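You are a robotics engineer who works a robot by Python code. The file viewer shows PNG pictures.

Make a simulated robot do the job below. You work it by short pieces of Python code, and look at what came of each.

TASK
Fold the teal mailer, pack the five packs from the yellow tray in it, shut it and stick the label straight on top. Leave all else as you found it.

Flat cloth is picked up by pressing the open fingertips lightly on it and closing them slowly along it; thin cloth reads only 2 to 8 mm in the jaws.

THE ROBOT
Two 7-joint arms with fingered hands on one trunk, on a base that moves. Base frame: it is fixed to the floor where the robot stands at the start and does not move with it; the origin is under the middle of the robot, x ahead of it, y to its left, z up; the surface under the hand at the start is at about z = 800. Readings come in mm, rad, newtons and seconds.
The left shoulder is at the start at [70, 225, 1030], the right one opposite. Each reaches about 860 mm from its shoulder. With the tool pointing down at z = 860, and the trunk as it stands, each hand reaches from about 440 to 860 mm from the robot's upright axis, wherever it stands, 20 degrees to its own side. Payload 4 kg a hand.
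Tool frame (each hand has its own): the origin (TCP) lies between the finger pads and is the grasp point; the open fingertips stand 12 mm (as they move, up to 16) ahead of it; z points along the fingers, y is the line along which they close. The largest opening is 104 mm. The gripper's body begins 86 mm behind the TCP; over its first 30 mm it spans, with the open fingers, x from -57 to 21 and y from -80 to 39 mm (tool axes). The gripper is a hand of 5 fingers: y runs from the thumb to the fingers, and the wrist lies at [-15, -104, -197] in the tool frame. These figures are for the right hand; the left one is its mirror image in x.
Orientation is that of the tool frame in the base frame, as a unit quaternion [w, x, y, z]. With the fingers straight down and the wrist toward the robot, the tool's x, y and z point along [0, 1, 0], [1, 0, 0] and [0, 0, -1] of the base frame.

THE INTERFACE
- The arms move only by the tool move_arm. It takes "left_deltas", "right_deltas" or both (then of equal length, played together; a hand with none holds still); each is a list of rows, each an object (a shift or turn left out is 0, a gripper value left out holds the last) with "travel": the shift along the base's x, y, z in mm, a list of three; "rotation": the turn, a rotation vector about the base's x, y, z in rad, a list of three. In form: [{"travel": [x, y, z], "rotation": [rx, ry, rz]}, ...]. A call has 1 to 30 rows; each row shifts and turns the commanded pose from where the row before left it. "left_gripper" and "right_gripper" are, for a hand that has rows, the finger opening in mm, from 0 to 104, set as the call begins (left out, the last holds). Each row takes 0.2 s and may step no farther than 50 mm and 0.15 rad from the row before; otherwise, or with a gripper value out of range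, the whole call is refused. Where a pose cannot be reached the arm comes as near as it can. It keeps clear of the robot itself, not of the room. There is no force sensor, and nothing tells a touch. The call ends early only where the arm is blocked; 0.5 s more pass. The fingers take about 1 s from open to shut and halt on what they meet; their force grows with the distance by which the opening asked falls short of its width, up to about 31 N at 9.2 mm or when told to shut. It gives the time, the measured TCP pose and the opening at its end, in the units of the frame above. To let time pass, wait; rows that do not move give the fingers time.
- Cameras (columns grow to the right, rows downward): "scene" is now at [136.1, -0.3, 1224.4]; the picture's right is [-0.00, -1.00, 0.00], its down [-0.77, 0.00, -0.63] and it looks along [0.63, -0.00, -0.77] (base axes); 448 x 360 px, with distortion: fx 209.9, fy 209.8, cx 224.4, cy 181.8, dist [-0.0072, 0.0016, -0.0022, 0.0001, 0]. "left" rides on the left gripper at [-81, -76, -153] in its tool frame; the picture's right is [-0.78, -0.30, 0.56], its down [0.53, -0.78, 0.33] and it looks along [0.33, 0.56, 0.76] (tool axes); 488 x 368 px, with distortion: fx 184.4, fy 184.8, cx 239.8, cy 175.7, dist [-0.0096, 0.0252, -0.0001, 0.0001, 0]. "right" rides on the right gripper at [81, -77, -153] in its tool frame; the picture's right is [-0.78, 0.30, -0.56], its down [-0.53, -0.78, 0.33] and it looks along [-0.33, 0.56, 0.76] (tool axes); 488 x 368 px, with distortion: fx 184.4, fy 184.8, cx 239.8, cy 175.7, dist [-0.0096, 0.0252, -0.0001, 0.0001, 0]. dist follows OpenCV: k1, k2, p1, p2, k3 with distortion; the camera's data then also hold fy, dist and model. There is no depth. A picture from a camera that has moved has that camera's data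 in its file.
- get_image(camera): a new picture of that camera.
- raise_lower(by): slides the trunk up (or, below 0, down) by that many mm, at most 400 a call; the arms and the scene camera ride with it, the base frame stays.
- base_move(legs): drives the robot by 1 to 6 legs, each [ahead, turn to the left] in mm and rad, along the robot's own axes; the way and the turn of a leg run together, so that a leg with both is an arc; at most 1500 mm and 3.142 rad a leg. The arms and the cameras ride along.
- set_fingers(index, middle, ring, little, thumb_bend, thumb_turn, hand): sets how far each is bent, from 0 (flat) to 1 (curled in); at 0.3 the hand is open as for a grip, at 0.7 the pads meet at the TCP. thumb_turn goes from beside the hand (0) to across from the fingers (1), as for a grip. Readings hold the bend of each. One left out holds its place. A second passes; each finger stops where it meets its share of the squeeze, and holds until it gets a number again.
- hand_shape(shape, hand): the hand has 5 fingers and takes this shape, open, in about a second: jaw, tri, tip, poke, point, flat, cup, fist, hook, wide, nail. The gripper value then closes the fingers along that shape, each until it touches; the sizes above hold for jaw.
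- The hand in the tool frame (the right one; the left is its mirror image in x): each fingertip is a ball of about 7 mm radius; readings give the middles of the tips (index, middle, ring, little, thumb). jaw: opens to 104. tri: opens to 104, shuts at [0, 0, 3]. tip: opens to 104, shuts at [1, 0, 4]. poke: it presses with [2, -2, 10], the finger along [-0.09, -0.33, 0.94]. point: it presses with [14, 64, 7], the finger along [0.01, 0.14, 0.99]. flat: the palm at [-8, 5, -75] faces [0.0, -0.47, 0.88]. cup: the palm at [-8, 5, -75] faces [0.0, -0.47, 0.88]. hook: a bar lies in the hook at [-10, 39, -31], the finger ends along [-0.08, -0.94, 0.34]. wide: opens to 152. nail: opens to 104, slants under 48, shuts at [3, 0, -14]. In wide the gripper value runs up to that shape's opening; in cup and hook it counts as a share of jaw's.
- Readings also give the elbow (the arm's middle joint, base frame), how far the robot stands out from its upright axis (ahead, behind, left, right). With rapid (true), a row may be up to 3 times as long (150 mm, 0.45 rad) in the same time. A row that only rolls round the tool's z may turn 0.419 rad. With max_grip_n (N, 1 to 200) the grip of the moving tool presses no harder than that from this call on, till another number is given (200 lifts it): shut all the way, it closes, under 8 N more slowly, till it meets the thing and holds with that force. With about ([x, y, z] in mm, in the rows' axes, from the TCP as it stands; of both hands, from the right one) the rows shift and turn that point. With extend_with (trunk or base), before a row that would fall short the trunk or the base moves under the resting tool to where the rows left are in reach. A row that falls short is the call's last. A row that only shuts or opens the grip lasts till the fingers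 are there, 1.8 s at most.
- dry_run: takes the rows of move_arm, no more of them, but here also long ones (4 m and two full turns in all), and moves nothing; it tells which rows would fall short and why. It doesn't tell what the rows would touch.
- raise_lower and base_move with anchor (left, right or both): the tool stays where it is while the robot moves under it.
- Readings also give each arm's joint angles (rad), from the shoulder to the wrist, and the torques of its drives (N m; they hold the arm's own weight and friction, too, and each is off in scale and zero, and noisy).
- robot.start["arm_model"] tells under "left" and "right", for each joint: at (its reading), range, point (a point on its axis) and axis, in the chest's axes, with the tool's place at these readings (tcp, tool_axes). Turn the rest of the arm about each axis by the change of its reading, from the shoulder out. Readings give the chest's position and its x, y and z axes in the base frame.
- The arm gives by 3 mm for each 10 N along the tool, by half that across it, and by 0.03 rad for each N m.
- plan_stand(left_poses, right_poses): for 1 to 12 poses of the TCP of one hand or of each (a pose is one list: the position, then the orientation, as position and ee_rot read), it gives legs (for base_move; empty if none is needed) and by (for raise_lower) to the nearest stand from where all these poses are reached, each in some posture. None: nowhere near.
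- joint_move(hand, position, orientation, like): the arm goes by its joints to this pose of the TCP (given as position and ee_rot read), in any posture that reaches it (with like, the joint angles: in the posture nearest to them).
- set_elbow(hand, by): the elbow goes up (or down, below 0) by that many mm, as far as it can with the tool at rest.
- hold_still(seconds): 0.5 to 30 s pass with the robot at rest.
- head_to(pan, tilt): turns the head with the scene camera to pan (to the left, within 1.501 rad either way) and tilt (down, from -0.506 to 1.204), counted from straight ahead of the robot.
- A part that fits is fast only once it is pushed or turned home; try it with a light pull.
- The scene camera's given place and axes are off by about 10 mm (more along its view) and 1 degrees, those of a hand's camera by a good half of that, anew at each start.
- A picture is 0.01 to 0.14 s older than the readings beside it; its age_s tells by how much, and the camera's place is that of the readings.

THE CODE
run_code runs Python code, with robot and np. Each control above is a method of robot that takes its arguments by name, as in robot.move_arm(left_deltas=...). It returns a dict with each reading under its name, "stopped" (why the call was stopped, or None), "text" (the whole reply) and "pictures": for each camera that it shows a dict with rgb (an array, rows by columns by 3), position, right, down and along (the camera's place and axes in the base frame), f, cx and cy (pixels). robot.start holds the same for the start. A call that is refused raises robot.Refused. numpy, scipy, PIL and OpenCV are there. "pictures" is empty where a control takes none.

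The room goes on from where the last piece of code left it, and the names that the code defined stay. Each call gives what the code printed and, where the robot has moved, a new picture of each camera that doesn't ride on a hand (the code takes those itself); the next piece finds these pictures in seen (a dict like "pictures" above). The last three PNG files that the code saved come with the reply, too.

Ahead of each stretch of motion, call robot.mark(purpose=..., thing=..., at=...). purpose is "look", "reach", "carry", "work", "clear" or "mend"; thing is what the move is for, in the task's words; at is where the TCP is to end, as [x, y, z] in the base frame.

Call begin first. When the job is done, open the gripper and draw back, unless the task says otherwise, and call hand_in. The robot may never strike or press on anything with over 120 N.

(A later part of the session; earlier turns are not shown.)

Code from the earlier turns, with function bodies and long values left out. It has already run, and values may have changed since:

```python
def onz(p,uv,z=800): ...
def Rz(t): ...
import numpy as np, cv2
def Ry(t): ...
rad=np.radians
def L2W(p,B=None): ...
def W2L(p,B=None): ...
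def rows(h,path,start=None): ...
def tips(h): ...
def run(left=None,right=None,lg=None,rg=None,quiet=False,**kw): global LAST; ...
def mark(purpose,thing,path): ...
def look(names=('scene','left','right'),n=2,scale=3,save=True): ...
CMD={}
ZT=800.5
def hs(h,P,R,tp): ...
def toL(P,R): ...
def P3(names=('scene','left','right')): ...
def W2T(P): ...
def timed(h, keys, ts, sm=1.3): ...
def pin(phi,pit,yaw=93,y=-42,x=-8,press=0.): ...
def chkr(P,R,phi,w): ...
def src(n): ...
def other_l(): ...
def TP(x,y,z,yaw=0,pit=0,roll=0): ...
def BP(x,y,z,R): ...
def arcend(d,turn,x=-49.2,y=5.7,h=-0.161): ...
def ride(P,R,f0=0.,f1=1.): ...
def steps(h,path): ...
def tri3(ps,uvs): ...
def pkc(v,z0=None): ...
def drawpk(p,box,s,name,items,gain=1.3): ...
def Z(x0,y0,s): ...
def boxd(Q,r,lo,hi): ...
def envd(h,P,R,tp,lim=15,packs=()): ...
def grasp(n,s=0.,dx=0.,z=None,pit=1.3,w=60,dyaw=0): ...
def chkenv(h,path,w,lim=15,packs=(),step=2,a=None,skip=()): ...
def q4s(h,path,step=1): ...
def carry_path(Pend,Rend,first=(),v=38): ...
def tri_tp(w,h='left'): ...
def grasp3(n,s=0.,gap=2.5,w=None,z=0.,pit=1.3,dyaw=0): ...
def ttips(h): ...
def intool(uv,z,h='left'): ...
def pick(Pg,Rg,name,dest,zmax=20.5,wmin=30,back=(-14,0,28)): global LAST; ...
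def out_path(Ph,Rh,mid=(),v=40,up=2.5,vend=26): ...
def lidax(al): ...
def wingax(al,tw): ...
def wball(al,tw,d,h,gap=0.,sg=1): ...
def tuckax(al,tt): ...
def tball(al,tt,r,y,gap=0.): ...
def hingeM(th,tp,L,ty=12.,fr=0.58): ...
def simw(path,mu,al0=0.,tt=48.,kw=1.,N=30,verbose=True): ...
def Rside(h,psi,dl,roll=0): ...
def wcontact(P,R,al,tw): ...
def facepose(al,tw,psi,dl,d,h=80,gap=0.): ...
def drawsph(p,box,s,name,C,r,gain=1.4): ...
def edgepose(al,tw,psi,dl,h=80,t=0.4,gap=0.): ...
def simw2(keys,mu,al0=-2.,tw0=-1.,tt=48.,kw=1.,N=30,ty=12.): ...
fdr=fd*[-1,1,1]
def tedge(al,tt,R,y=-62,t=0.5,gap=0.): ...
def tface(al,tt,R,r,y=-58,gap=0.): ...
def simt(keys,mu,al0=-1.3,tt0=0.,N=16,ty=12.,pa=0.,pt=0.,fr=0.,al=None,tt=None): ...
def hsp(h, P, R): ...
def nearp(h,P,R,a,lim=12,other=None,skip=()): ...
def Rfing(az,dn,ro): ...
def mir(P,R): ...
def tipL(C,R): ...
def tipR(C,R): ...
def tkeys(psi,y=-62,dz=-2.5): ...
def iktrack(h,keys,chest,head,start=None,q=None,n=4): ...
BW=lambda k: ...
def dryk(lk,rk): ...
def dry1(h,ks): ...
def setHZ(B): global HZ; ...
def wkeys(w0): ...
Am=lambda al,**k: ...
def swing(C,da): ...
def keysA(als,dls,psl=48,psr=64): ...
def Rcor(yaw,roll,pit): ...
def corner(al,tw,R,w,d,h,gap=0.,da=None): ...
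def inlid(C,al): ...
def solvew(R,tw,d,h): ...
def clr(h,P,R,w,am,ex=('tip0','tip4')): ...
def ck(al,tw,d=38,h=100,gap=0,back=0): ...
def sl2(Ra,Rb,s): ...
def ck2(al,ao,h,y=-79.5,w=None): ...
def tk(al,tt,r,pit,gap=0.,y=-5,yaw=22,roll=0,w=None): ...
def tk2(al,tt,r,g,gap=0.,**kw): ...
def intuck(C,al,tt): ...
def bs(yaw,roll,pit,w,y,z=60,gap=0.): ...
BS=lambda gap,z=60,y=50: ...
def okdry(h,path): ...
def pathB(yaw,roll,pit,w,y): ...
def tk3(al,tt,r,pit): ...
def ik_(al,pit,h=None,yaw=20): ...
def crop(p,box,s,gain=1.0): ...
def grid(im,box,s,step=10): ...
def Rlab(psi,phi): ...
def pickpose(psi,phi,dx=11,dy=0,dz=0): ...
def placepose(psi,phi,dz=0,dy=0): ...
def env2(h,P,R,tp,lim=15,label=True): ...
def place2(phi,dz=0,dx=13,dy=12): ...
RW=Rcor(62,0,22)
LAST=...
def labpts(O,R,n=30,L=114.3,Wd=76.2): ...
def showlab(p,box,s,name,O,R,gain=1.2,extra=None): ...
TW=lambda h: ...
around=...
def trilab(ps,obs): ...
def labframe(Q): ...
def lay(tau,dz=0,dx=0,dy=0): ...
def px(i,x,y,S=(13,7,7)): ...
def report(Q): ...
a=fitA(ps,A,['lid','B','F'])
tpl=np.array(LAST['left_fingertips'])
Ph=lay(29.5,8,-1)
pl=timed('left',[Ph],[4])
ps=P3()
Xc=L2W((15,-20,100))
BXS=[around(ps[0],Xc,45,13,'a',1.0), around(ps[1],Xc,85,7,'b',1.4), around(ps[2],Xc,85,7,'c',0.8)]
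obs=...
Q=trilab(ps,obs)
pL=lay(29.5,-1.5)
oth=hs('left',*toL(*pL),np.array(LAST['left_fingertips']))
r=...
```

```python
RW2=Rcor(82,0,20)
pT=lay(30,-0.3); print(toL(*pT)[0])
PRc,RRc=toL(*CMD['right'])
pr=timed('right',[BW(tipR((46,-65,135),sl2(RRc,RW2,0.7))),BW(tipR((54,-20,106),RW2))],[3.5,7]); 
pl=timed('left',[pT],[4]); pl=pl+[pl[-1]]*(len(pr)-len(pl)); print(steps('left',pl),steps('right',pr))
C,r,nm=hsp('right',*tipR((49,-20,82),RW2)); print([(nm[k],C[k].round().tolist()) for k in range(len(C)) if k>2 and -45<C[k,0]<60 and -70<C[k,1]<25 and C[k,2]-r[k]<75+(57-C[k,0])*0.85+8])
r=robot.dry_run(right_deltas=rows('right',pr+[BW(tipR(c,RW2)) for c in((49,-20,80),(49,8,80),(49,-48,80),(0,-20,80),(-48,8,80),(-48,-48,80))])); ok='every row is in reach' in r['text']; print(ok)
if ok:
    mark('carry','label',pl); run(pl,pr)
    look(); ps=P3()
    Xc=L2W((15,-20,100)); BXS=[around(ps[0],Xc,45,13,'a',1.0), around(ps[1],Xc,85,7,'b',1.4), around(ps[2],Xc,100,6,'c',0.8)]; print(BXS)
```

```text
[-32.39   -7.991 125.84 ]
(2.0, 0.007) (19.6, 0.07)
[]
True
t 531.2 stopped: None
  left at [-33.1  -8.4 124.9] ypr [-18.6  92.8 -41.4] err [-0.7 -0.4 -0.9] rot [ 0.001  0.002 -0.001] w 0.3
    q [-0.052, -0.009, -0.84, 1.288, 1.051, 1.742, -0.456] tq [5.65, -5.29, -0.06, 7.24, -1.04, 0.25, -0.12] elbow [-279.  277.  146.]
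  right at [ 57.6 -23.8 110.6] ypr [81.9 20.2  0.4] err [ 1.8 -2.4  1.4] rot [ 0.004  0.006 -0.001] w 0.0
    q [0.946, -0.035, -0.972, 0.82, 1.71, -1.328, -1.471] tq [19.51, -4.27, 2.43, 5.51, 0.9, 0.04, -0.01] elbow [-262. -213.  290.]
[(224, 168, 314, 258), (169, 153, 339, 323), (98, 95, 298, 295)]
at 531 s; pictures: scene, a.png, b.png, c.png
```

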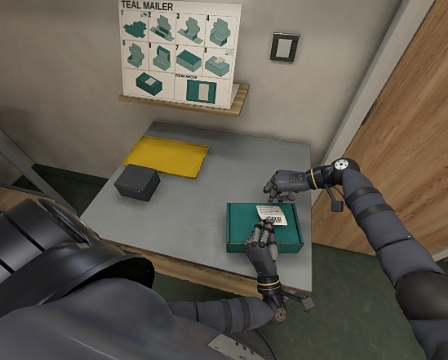

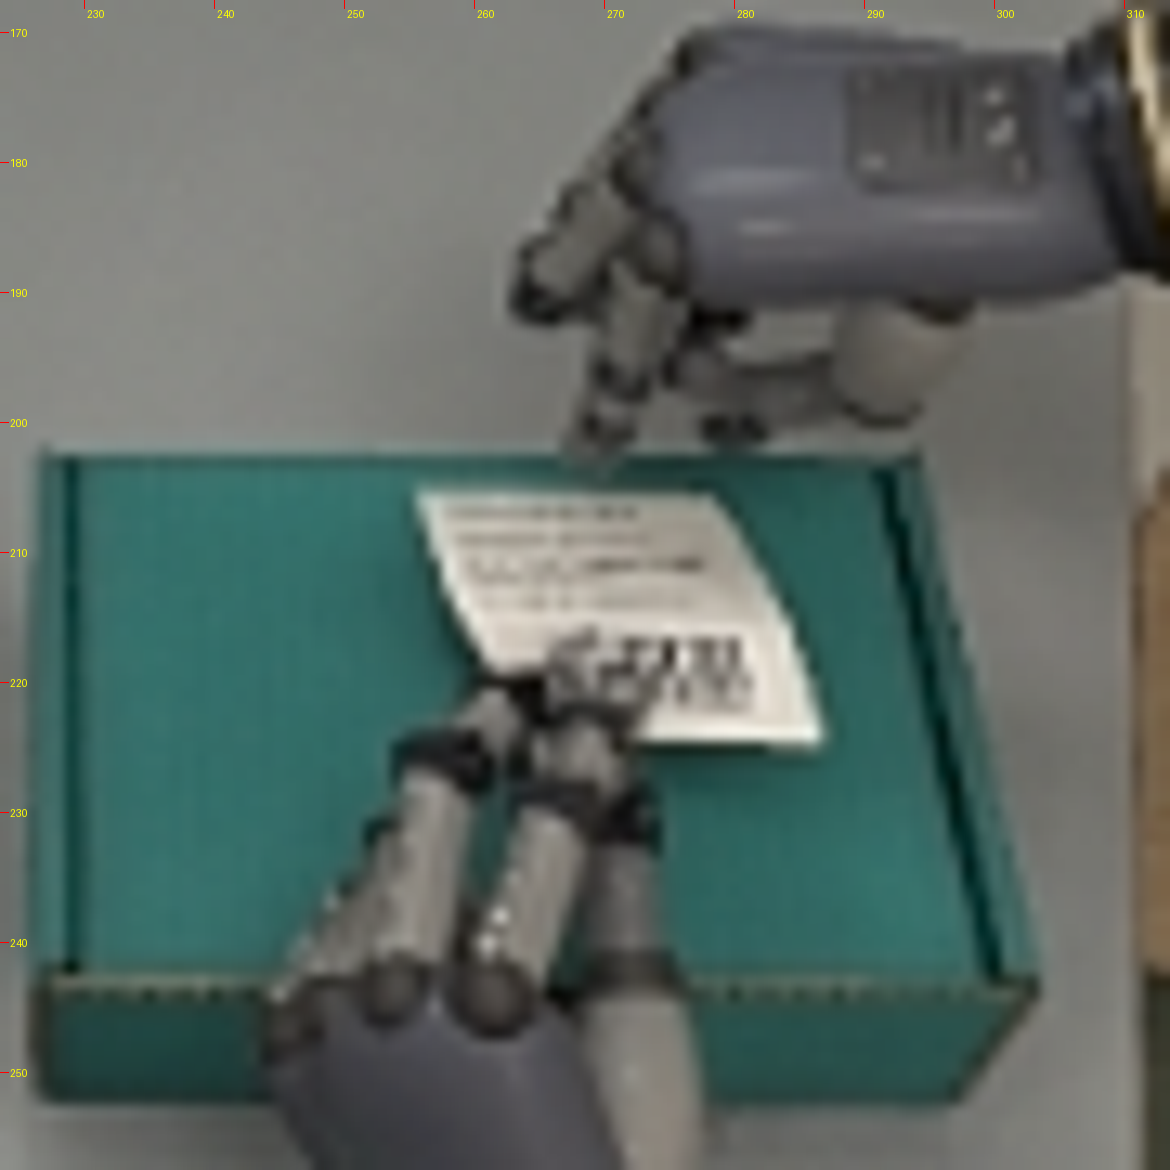

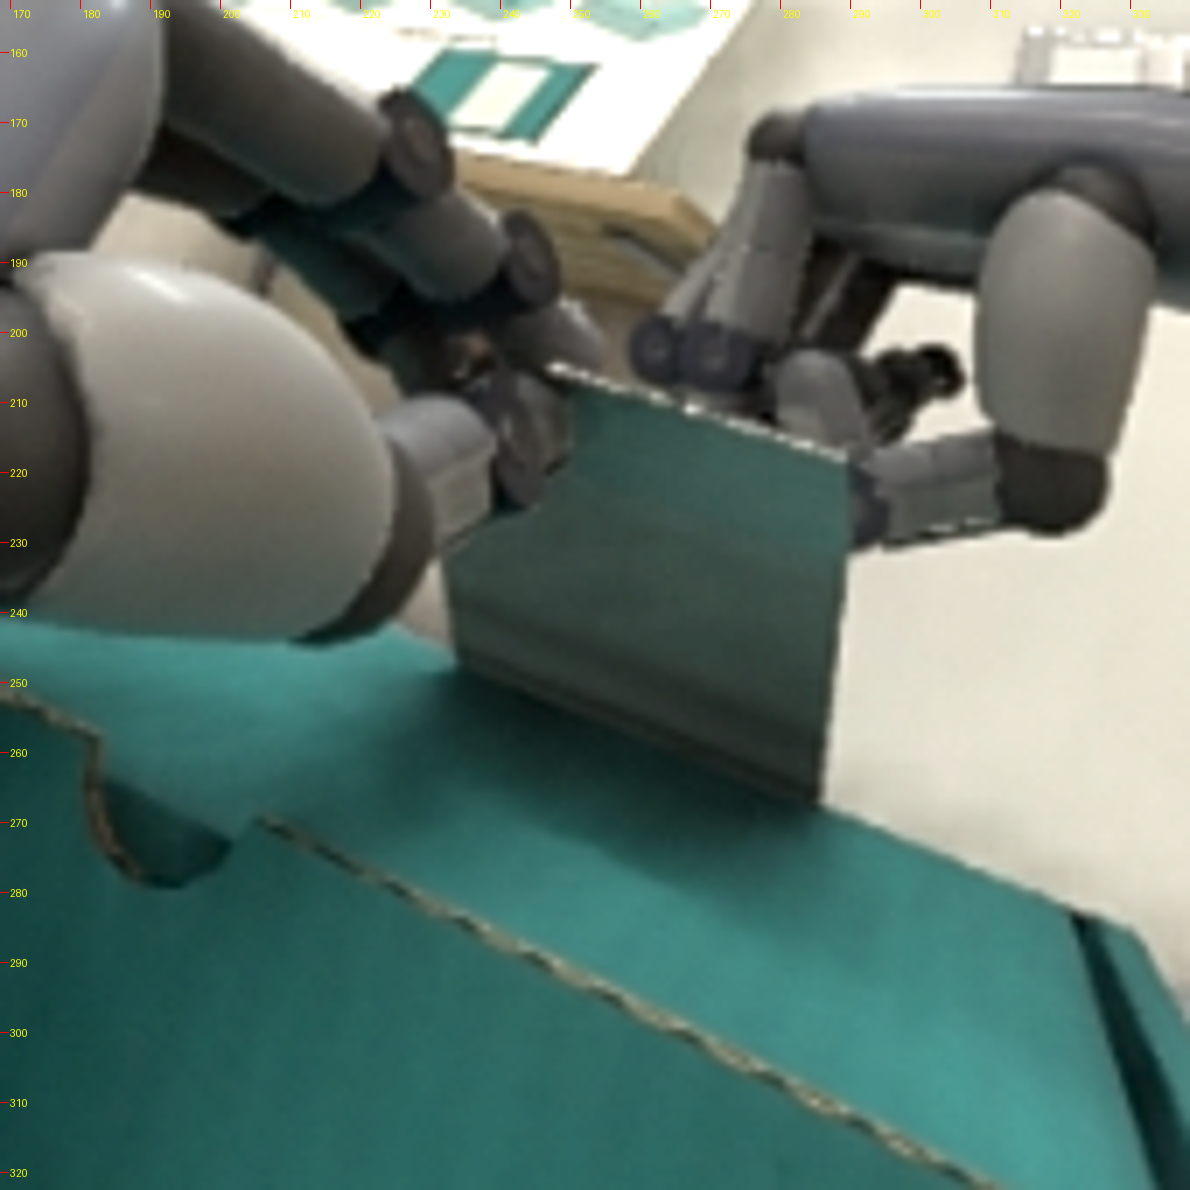

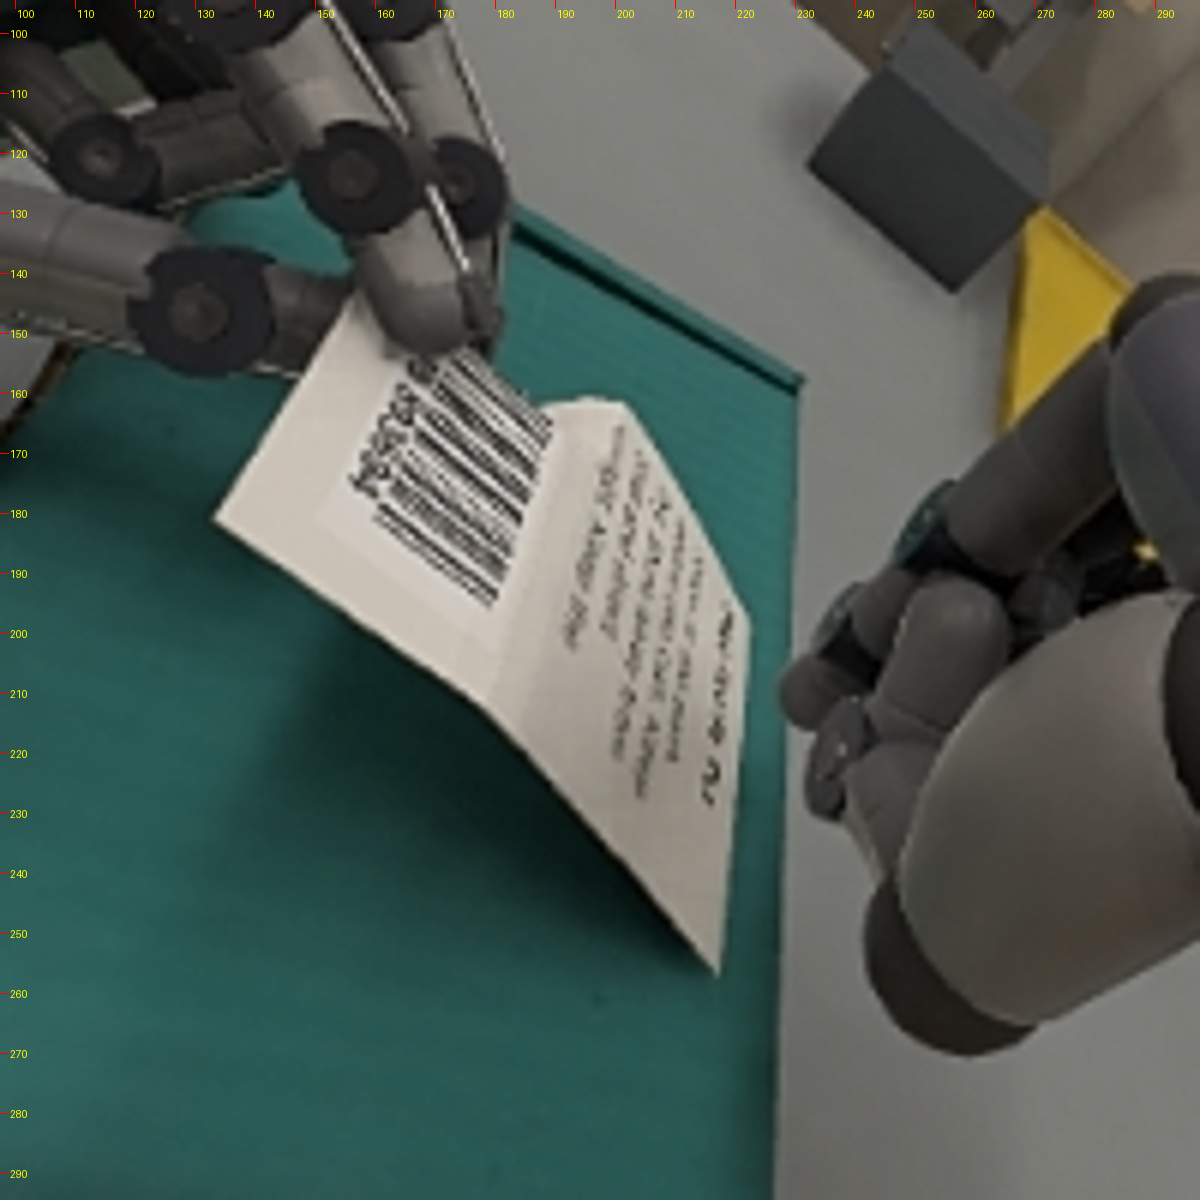

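```python
PICS16=ps; S=(13,7,6)
zz=ZT+75
def bp_(i,x,y,S=S): return W2L(np.ravel(onz(ps[i],px(i,x,y,S),zz)))
fl,fr=bp_(2,751,615),bp_(2,718,977); b1,b2=bp_(2,798,480),bp_(2,774,1190)
ang=lambda p,q:np.degrees(np.arctan2(-(p-q)[0],(p-q)[1]))
print(fl.round(1),fr.round(1),b1.round(1),b2.round(1),ang(fl,fr),ang(b1,b2))
fl,fr=bp_(0,413,489),bp_(0,714,492); b1,b2=bp_(0,60,455),bp_(0,900,453); print(fl.round(1),fr.round(1),b1.round(1),b2.round(1),ang(fl,fr),ang(b1,b2))
print(tips('right')[0])
```

```text
[58.6 17.4 75. ] [ 56.7 -60.4  75. ] [70.1 67.7 75. ] [ 69.  -88.6  75. ] -1.4369048634707076 -0.380662756154415
[61.1 19.1 75. ] [ 60.5 -58.   75. ] [ 71.  109.7  75. ] [  72.7 -108.    75. ] -0.4156894475813174 0.4317269250188941
[ 55.001 -22.6   107.417]
at 531 s; pictures: none, as the robot has not moved
```

```python
PLc,RLc=toL(*CMD['left']); Fc=np.array([58.,-20,75]); Rr=Rz(rad(0.9))
k1=(Fc+Rr@(PLc-Fc),Rr@RLc); k2=(k1[0]+[-0.5,0,-5.5],k1[1])
pl=timed('left',[BW(k1),BW(k2)],[2,5]); pr=timed('right',[BW(tipR((51.5,-19,91),RW2)),BW(tipR((48.5,-19,78),RW2))],[2,5])
print(env2('left',*BW(k2),np.array(LAST['left_fingertips']),25,False))
tq0=np.array(LAST['right_joint torques'])
mark('work','label',pr); run(pl,pr); print(tips('right')[0], np.array(LAST['right_joint torques'])-tq0)
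look(); ps=P3()
Xc=L2W((15,-20,90)); BXS=[around(ps[0],Xc,45,13,'a',1.0), around(ps[1],Xc,85,7,'b',1.4), around(ps[2],Xc,100,6,'c',0.8)]; print(BXS)
```

```text
['box~dip3 12.1']
t 533.1 stopped: None
  left at [-32.6 -10.4 120.1] ypr [-17.4  92.5 -41.3] err [ 0.5 -1.  -0.2] rot [0.003 0.005 0.001] w 0.3
    q [-0.044, -0.03, -0.833, 1.25, 1.049, 1.759, -0.445] tq [5.06, -6.14, -0.82, 7.72, -1.31, 0.45, -0.04] elbow [-278.  270.  145.]
  right at [ 51.7 -22.7  86. ] ypr [82.  20.3  0.1] err [ 1.4 -2.3  4.8] rot [0.005 0.002 0.   ] w 0.0
    q [0.958, -0.026, -1.094, 0.768, 1.831, -1.265, -1.543] tq [17.0, -3.24, 1.49, 2.73, 0.32, -0.01, -0.2] elbow [-261. -214.  293.]
[ 49.473 -22.266  83.606] [-2.51  1.03 -0.94 -2.78 -0.58 -0.05 -0.19]
[(224, 169, 314, 259), (167, 157, 337, 327), (109, 90, 309, 290)]
at 533 s; pictures: scene, a.png, b.png, c.png
```

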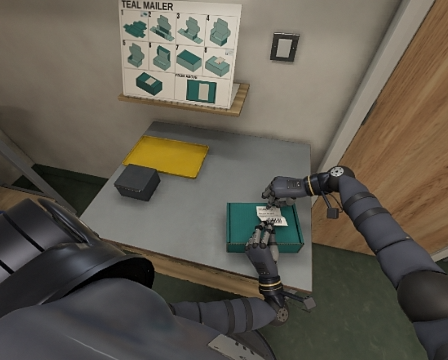

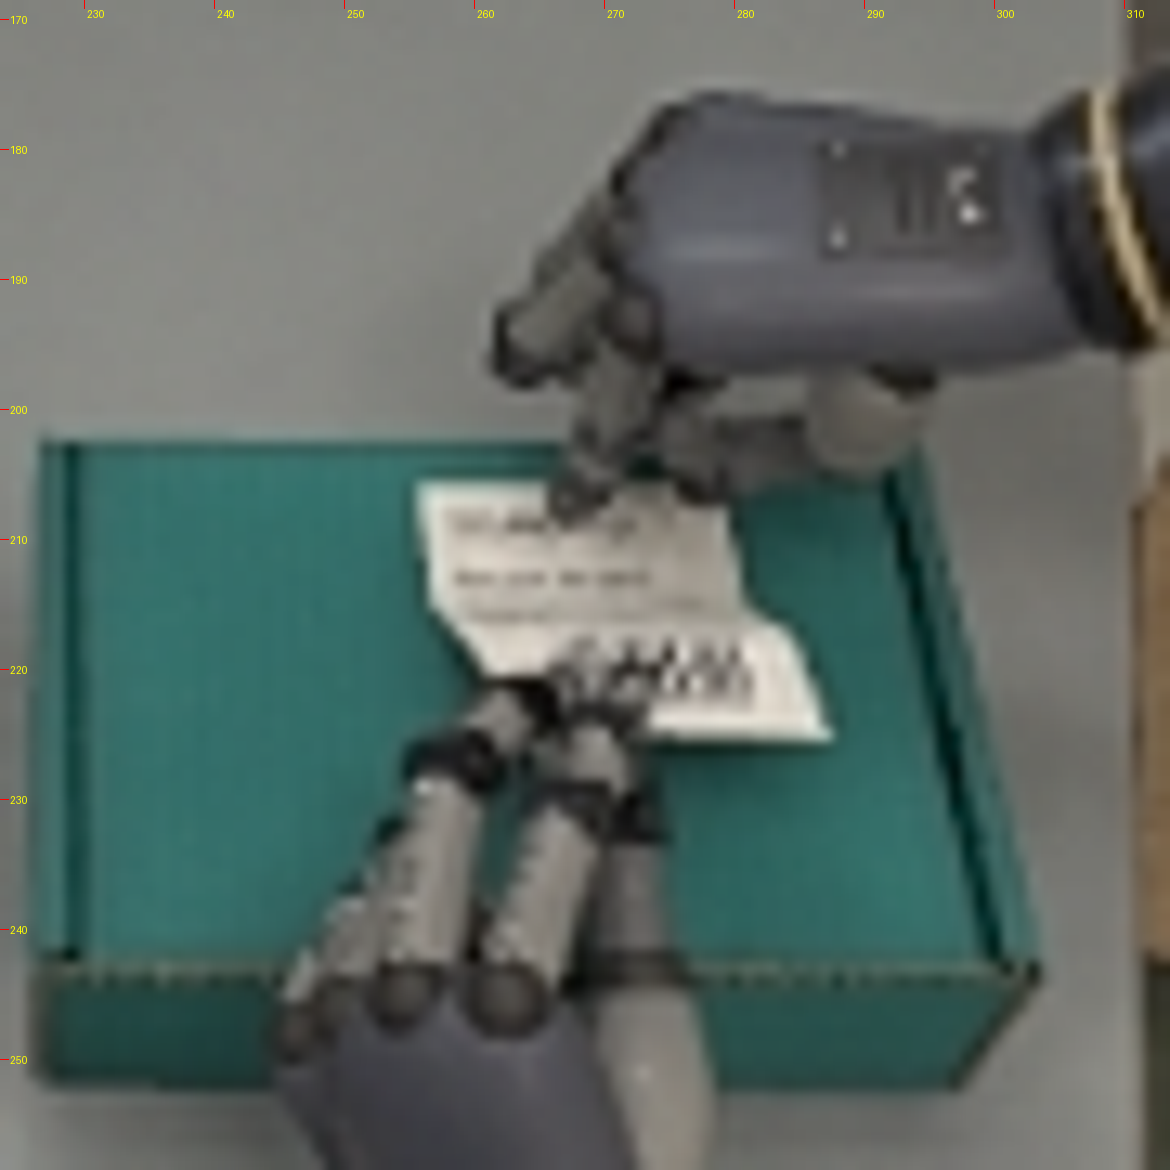

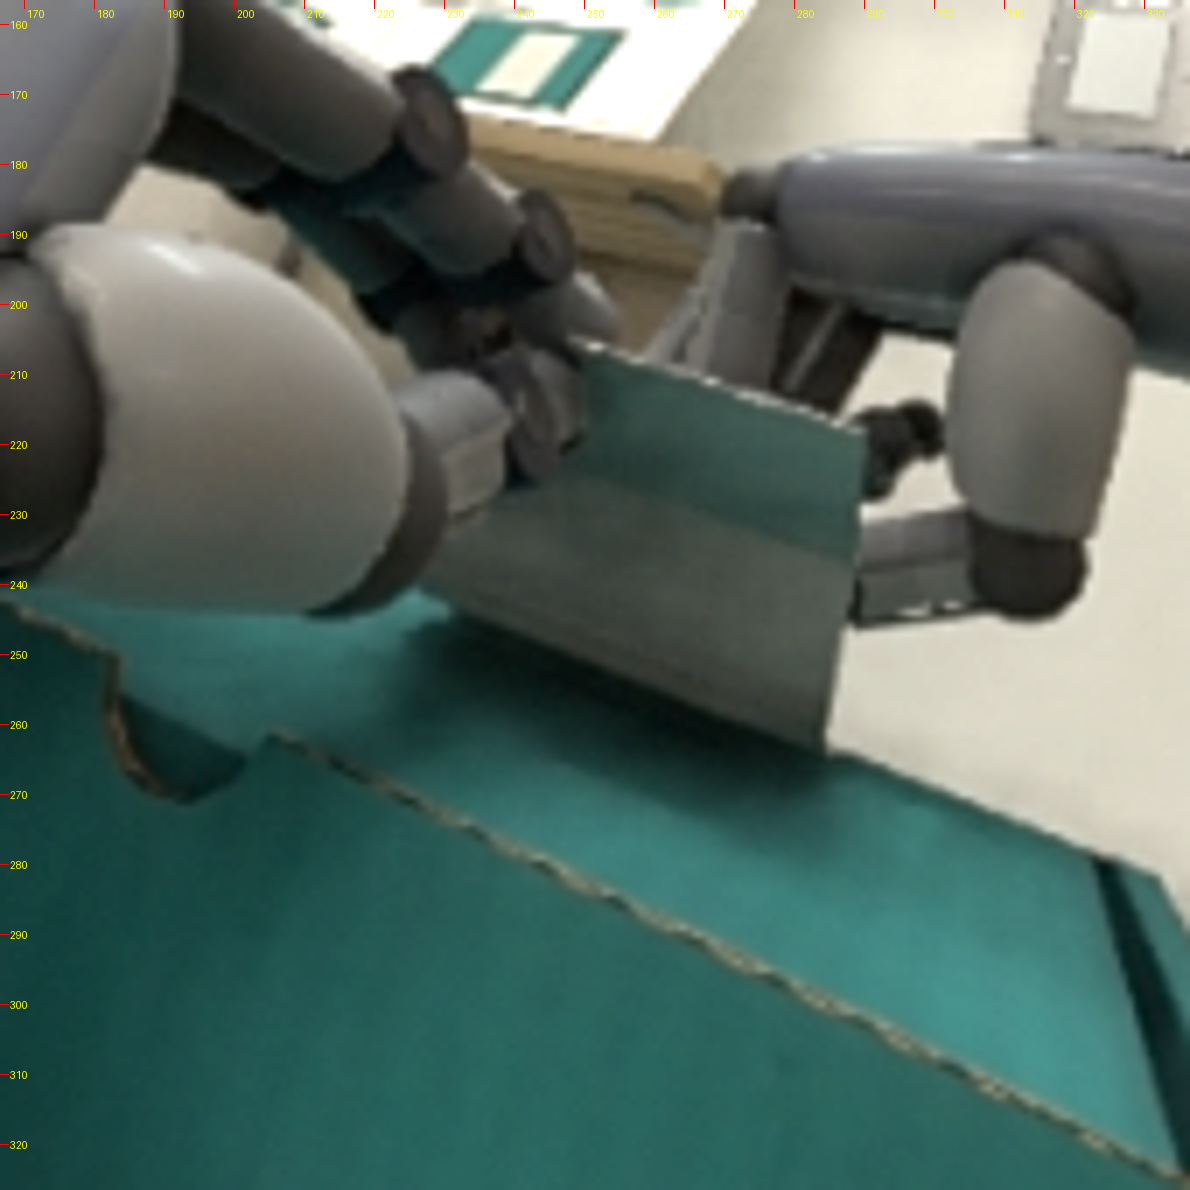

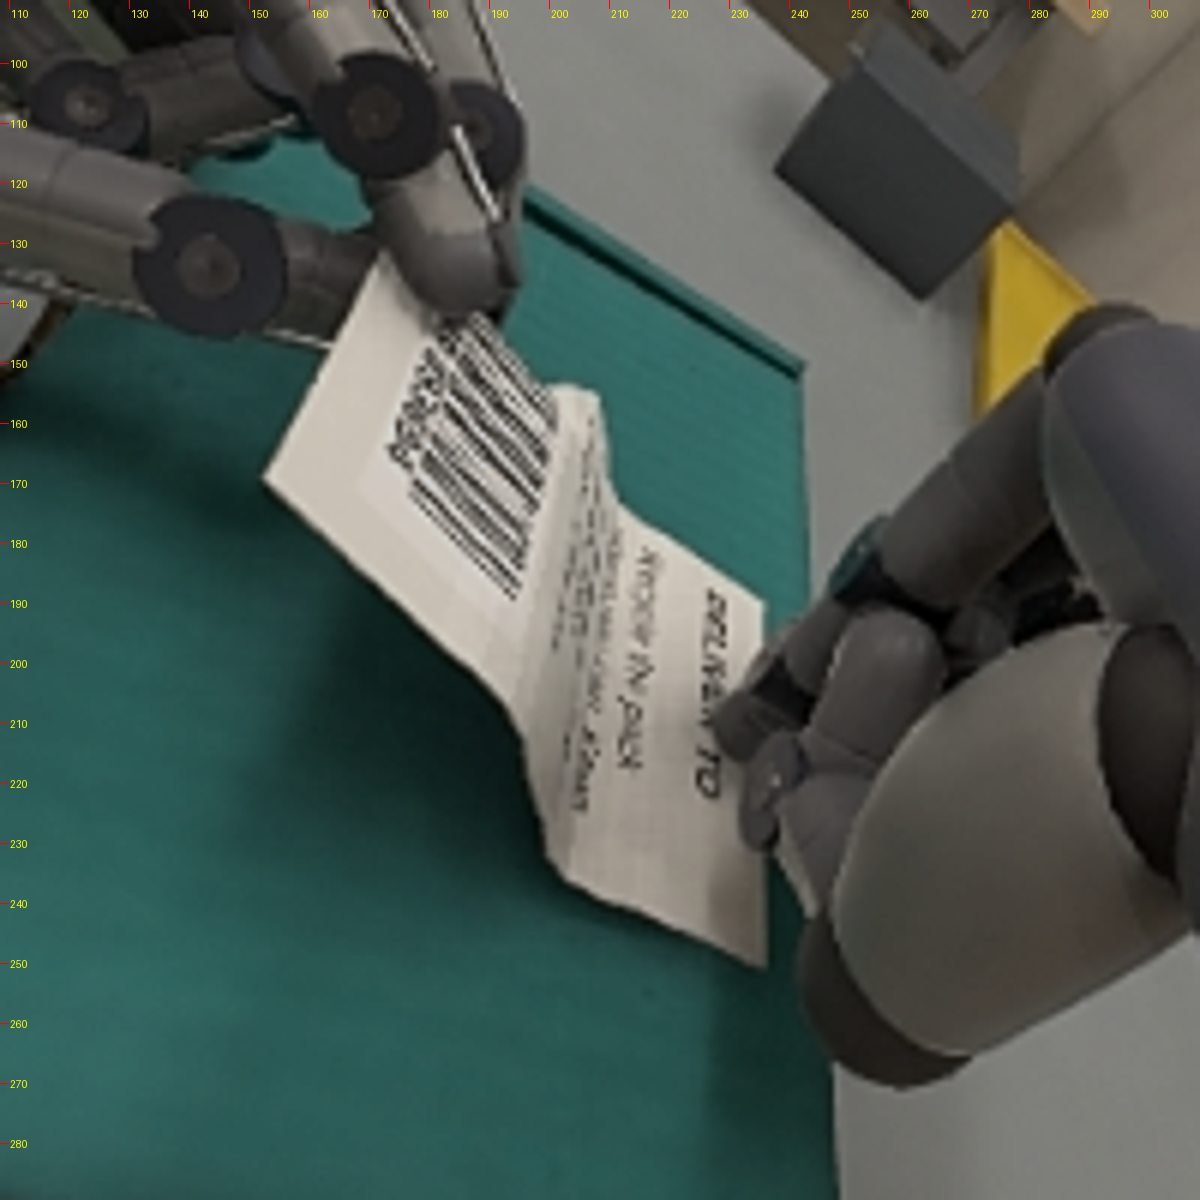

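```python
PLc,RLc=toL(*CMD['left']); print(PLc)
def tri2(w):
    t=tri_tp(w,'left').copy(); t[2:4]=np.array(LAST['left_fingertips'])[2:4]; return t
R2=Ry(rad(5))@RLc
lk=[(PLc+[-4.5,0,-6],Ry(rad(3))@RLc)]
lk2=[(PLc+[-9,1,-5],R2),(PLc+[-34,4,-4],R2),(PLc+[-55,50,22],sl2(R2,Rlab(-35,25),0.35)),(np.array([-85,165,165.]),Rlab(-35,28))]
print(env2('left',*BW(lk[0]),tri2(0),25,False))
pl1=timed('left',[BW(k) for k in lk],[2]); sv=CMD['left']; CMD['left']=pl1[-1]
pl2=timed('left',[BW(k) for k in lk2],[2,5,8.5,13.5]); print(steps('left',pl2)); CMD['left']=sv
for i,l in enumerate(pl2): print(i,toL(*l)[0].round(),env2('left',*l,tri2(20),18,False),env2('left',*l,tri_tp(20,'left'),10,False))
r=robot.dry_run(left_deltas=rows('left',pl1+pl2)); print(' | '.join(l for l in r['text'].split('\n') if 'fingertips at' not in l)[:420])
```

```text
[-33.068  -9.412 120.34 ]
['box~tmcp 8.3']
(25.3, 0.097)
0 [-38.  -9. 115.] ['box~tmcp 5.9'] ['box~tmcp 5.9']
1 [-41.  -9. 115.] ['box~tmcp 8.5'] ['box~tmcp 8.5']
2 [-45.  -8. 115.] ['box~tph 10.9'] []
3 [-53.  -7. 116.] ['box~tip_ip 12.5'] []
4 [-62.  -6. 116.] ['box~tip_ip 13.5'] []
5 [-69.  -0. 119.] [] []
6 [-75.  12. 126.] [] []
7 [-81.  25. 134.] [] []
8 [-86.  40. 141.] [] []
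9 [-88.  62. 146.] [] []
10 [-87.  87. 151.] [] []
11 [-86. 112. 155.] [] []
12 [-86. 136. 160.] [] []
13 [-85. 158. 164.] [] []
14 [-85. 165. 165.] [] []
every row is in reach
at 533 s; pictures: scene
```

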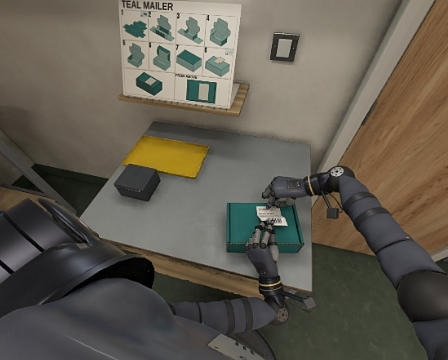

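```python
mark('carry','label',pl1); run(pl1,None,quiet=True)
pl=timed('left',[BW(k) for k in [lk2[0],lk2[1],(PLc+[-42,14,2],R2)]],[2.5,5.5,7]); mark('clear','label',pl); run(pl,None,lg=20)
look(); ps=P3()
Xc=L2W((0,-20,85)); BXS=[around(ps[0],Xc,45,13,'a',1.0), around(ps[1],Xc,85,7,'b',1.4), around(ps[2],Xc,100,6,'c',0.8)]; print(BXS)
```

```text
t 536.4 stopped: None
  left at [-75.5   4.  121.9] ypr [-13.5  86.8 -42.7] err [-0.5 -0.6 -0.4] rot [ 0.    -0.003  0.002] w 20.0
    q [-0.152, -0.014, -0.892, 1.386, 1.054, 1.773, -0.529] tq [3.22, -6.62, -0.6, 6.62, -1.03, 0.22, -0.11] elbow [-306.  293.  143.]
[(224, 174, 314, 264), (183, 161, 353, 331), (94, 85, 294, 285)]
at 537 s; pictures: scene, a.png, b.png, c.png
```

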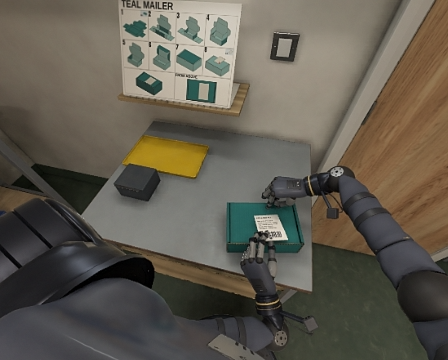

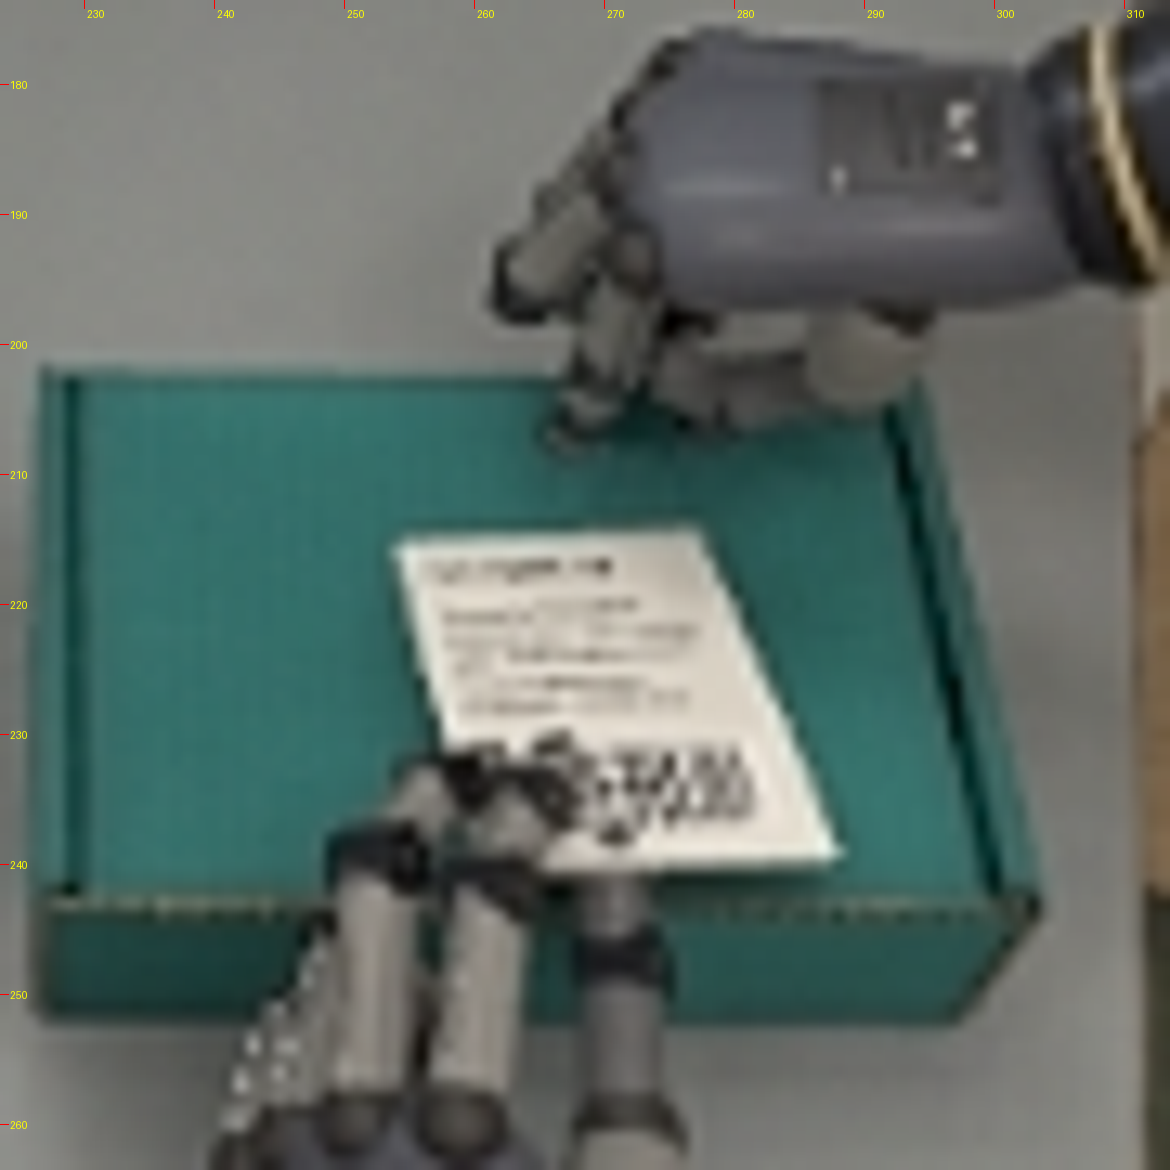

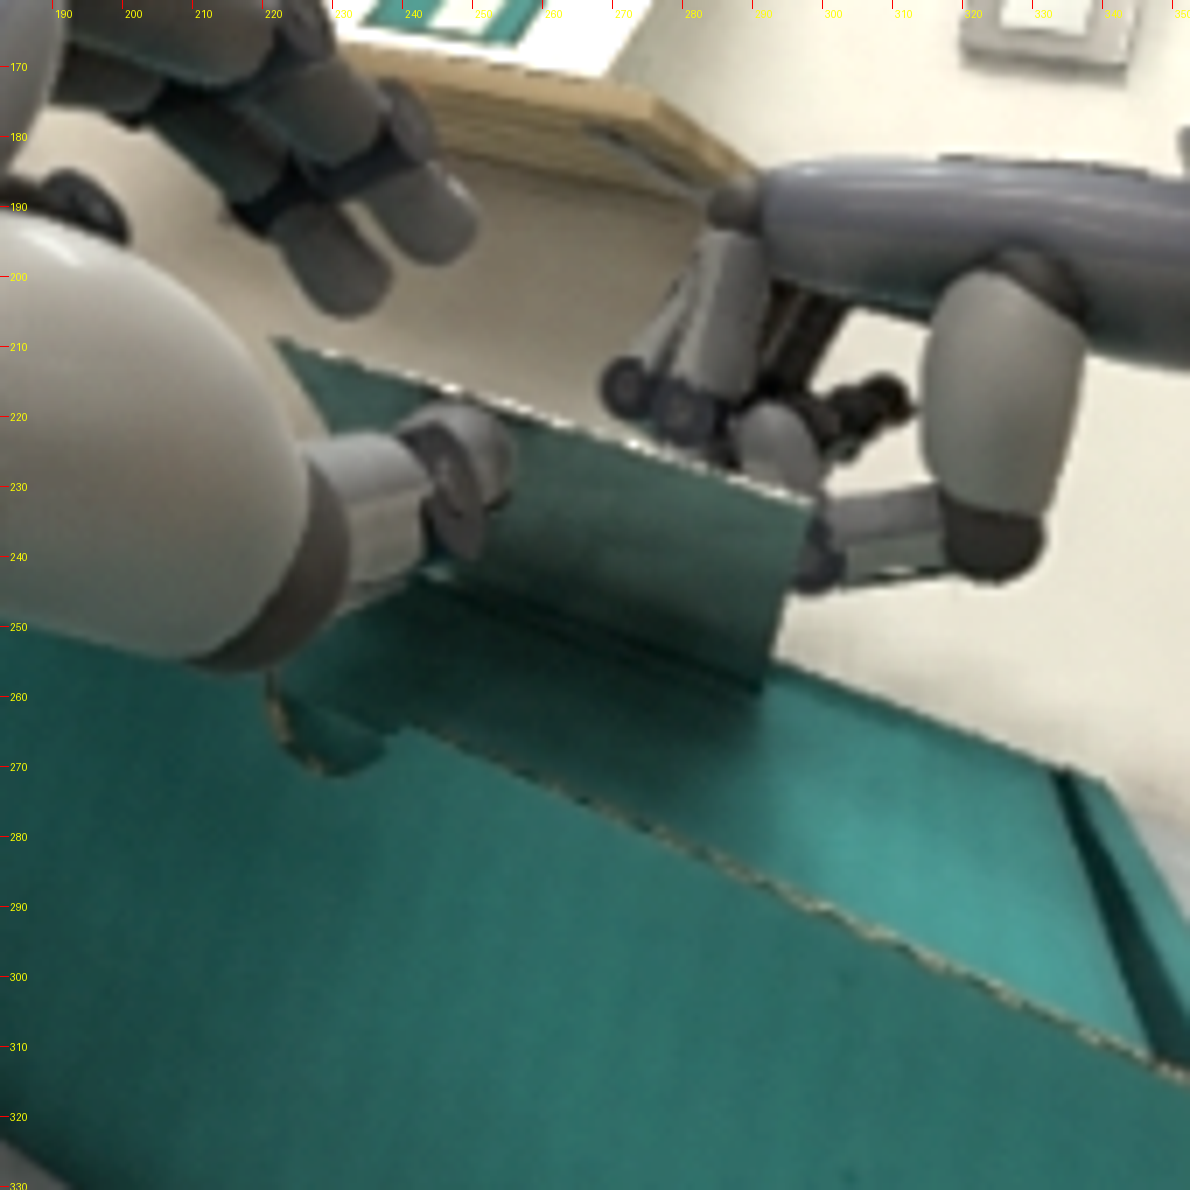

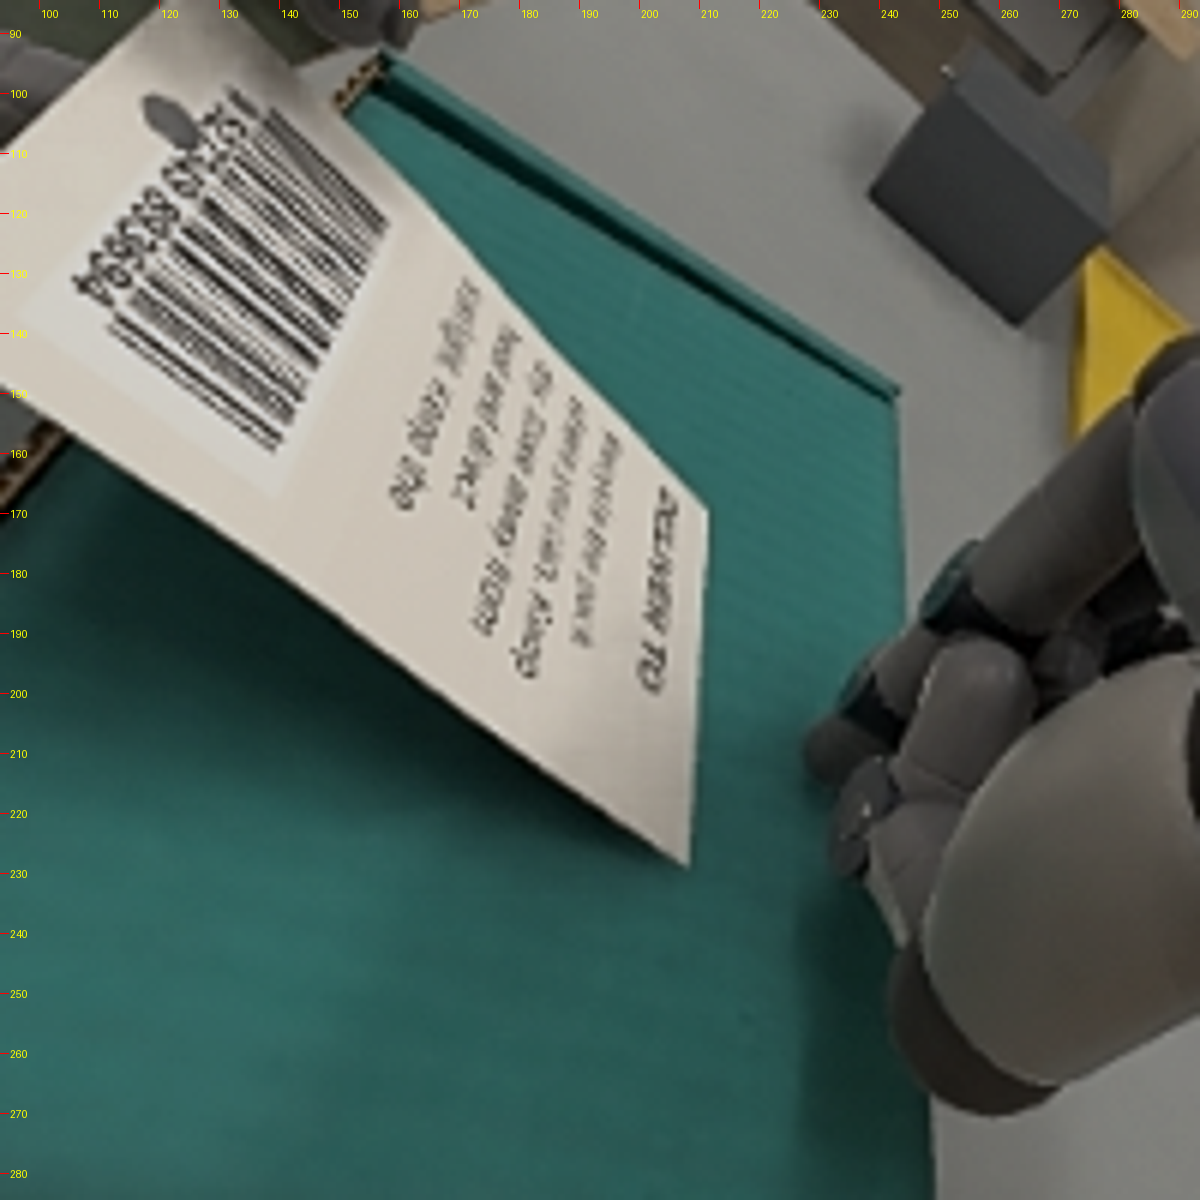

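```python
PICS17=ps
obs={'farL':([0,2],[px(0,389,539,S),px(2,711,510,S)]),'farR':([0,1,2],[px(0,697,527,S),px(1,762,697,S),px(2,690,869,S)]),'nearR':([0,1],[px(0,846,858,S),px(1,812,498,S)])}
Q=trilab(ps,obs); report(Q); print(tips('left').round(1)[[0,1,4]],tips('right')[0].round(1))
print('spot',W2L(tri3([ps[0],ps[2]],[px(0,620,835,S),px(2,170,120,S)])[0] if isinstance(tri3([ps[0],ps[2]],[px(0,620,835,S),px(2,170,120,S)]),tuple) else tri3([ps[0],ps[2]],[px(0,620,835,S),px(2,170,120,S)])))
print(np.array(LAST['right_joint torques'])-tq0)
b=(40,50,200,190); grid(crop(ps[2],b,8,0.8),b,8).save('c.png')
b=(205,190,275,255); grid(crop(ps[1],b,16,1.6),b,16).save('b.png')
```

```text
farL table [163.2 201.6  73.8] box [22.1 28.3 73.3] tool [66.8  0.4 89.2] [[0.0, 0.3], [0.9, 0.1]]
farR table [185.  127.4  74.4] box [ 26.1 -48.9  73.9] tool [ 11.9 -48.1 114. ] [[0.2, 0.2], [-0.3, 0.2], [1.1, -0.4]]
nearR table [ 83.2  96.6 120. ] box [-80.  -55.2 119.5] tool [-41.6 -41.7  11.6] [[-0.1, 0.0], [0.3, -0.0]]
w 77.4 l 115.6 edge yaw 2.9 roll -0.5 side yaw 3.4 slope 23.2 F [ 24.1 -10.3  73.6]
[[-69.3   6.5 139.4]
 [-66.8  20.9 128.2]
 [-76.5  -8.6 108.8]] [ 49.6 -20.5  80.8]
spot [-73.613  -9.564 115.151]
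[-0.94  1.67 -0.44 -1.71 -0.32 -0.23 -0.05]
at 537 s; pictures: c.png, b.png
```

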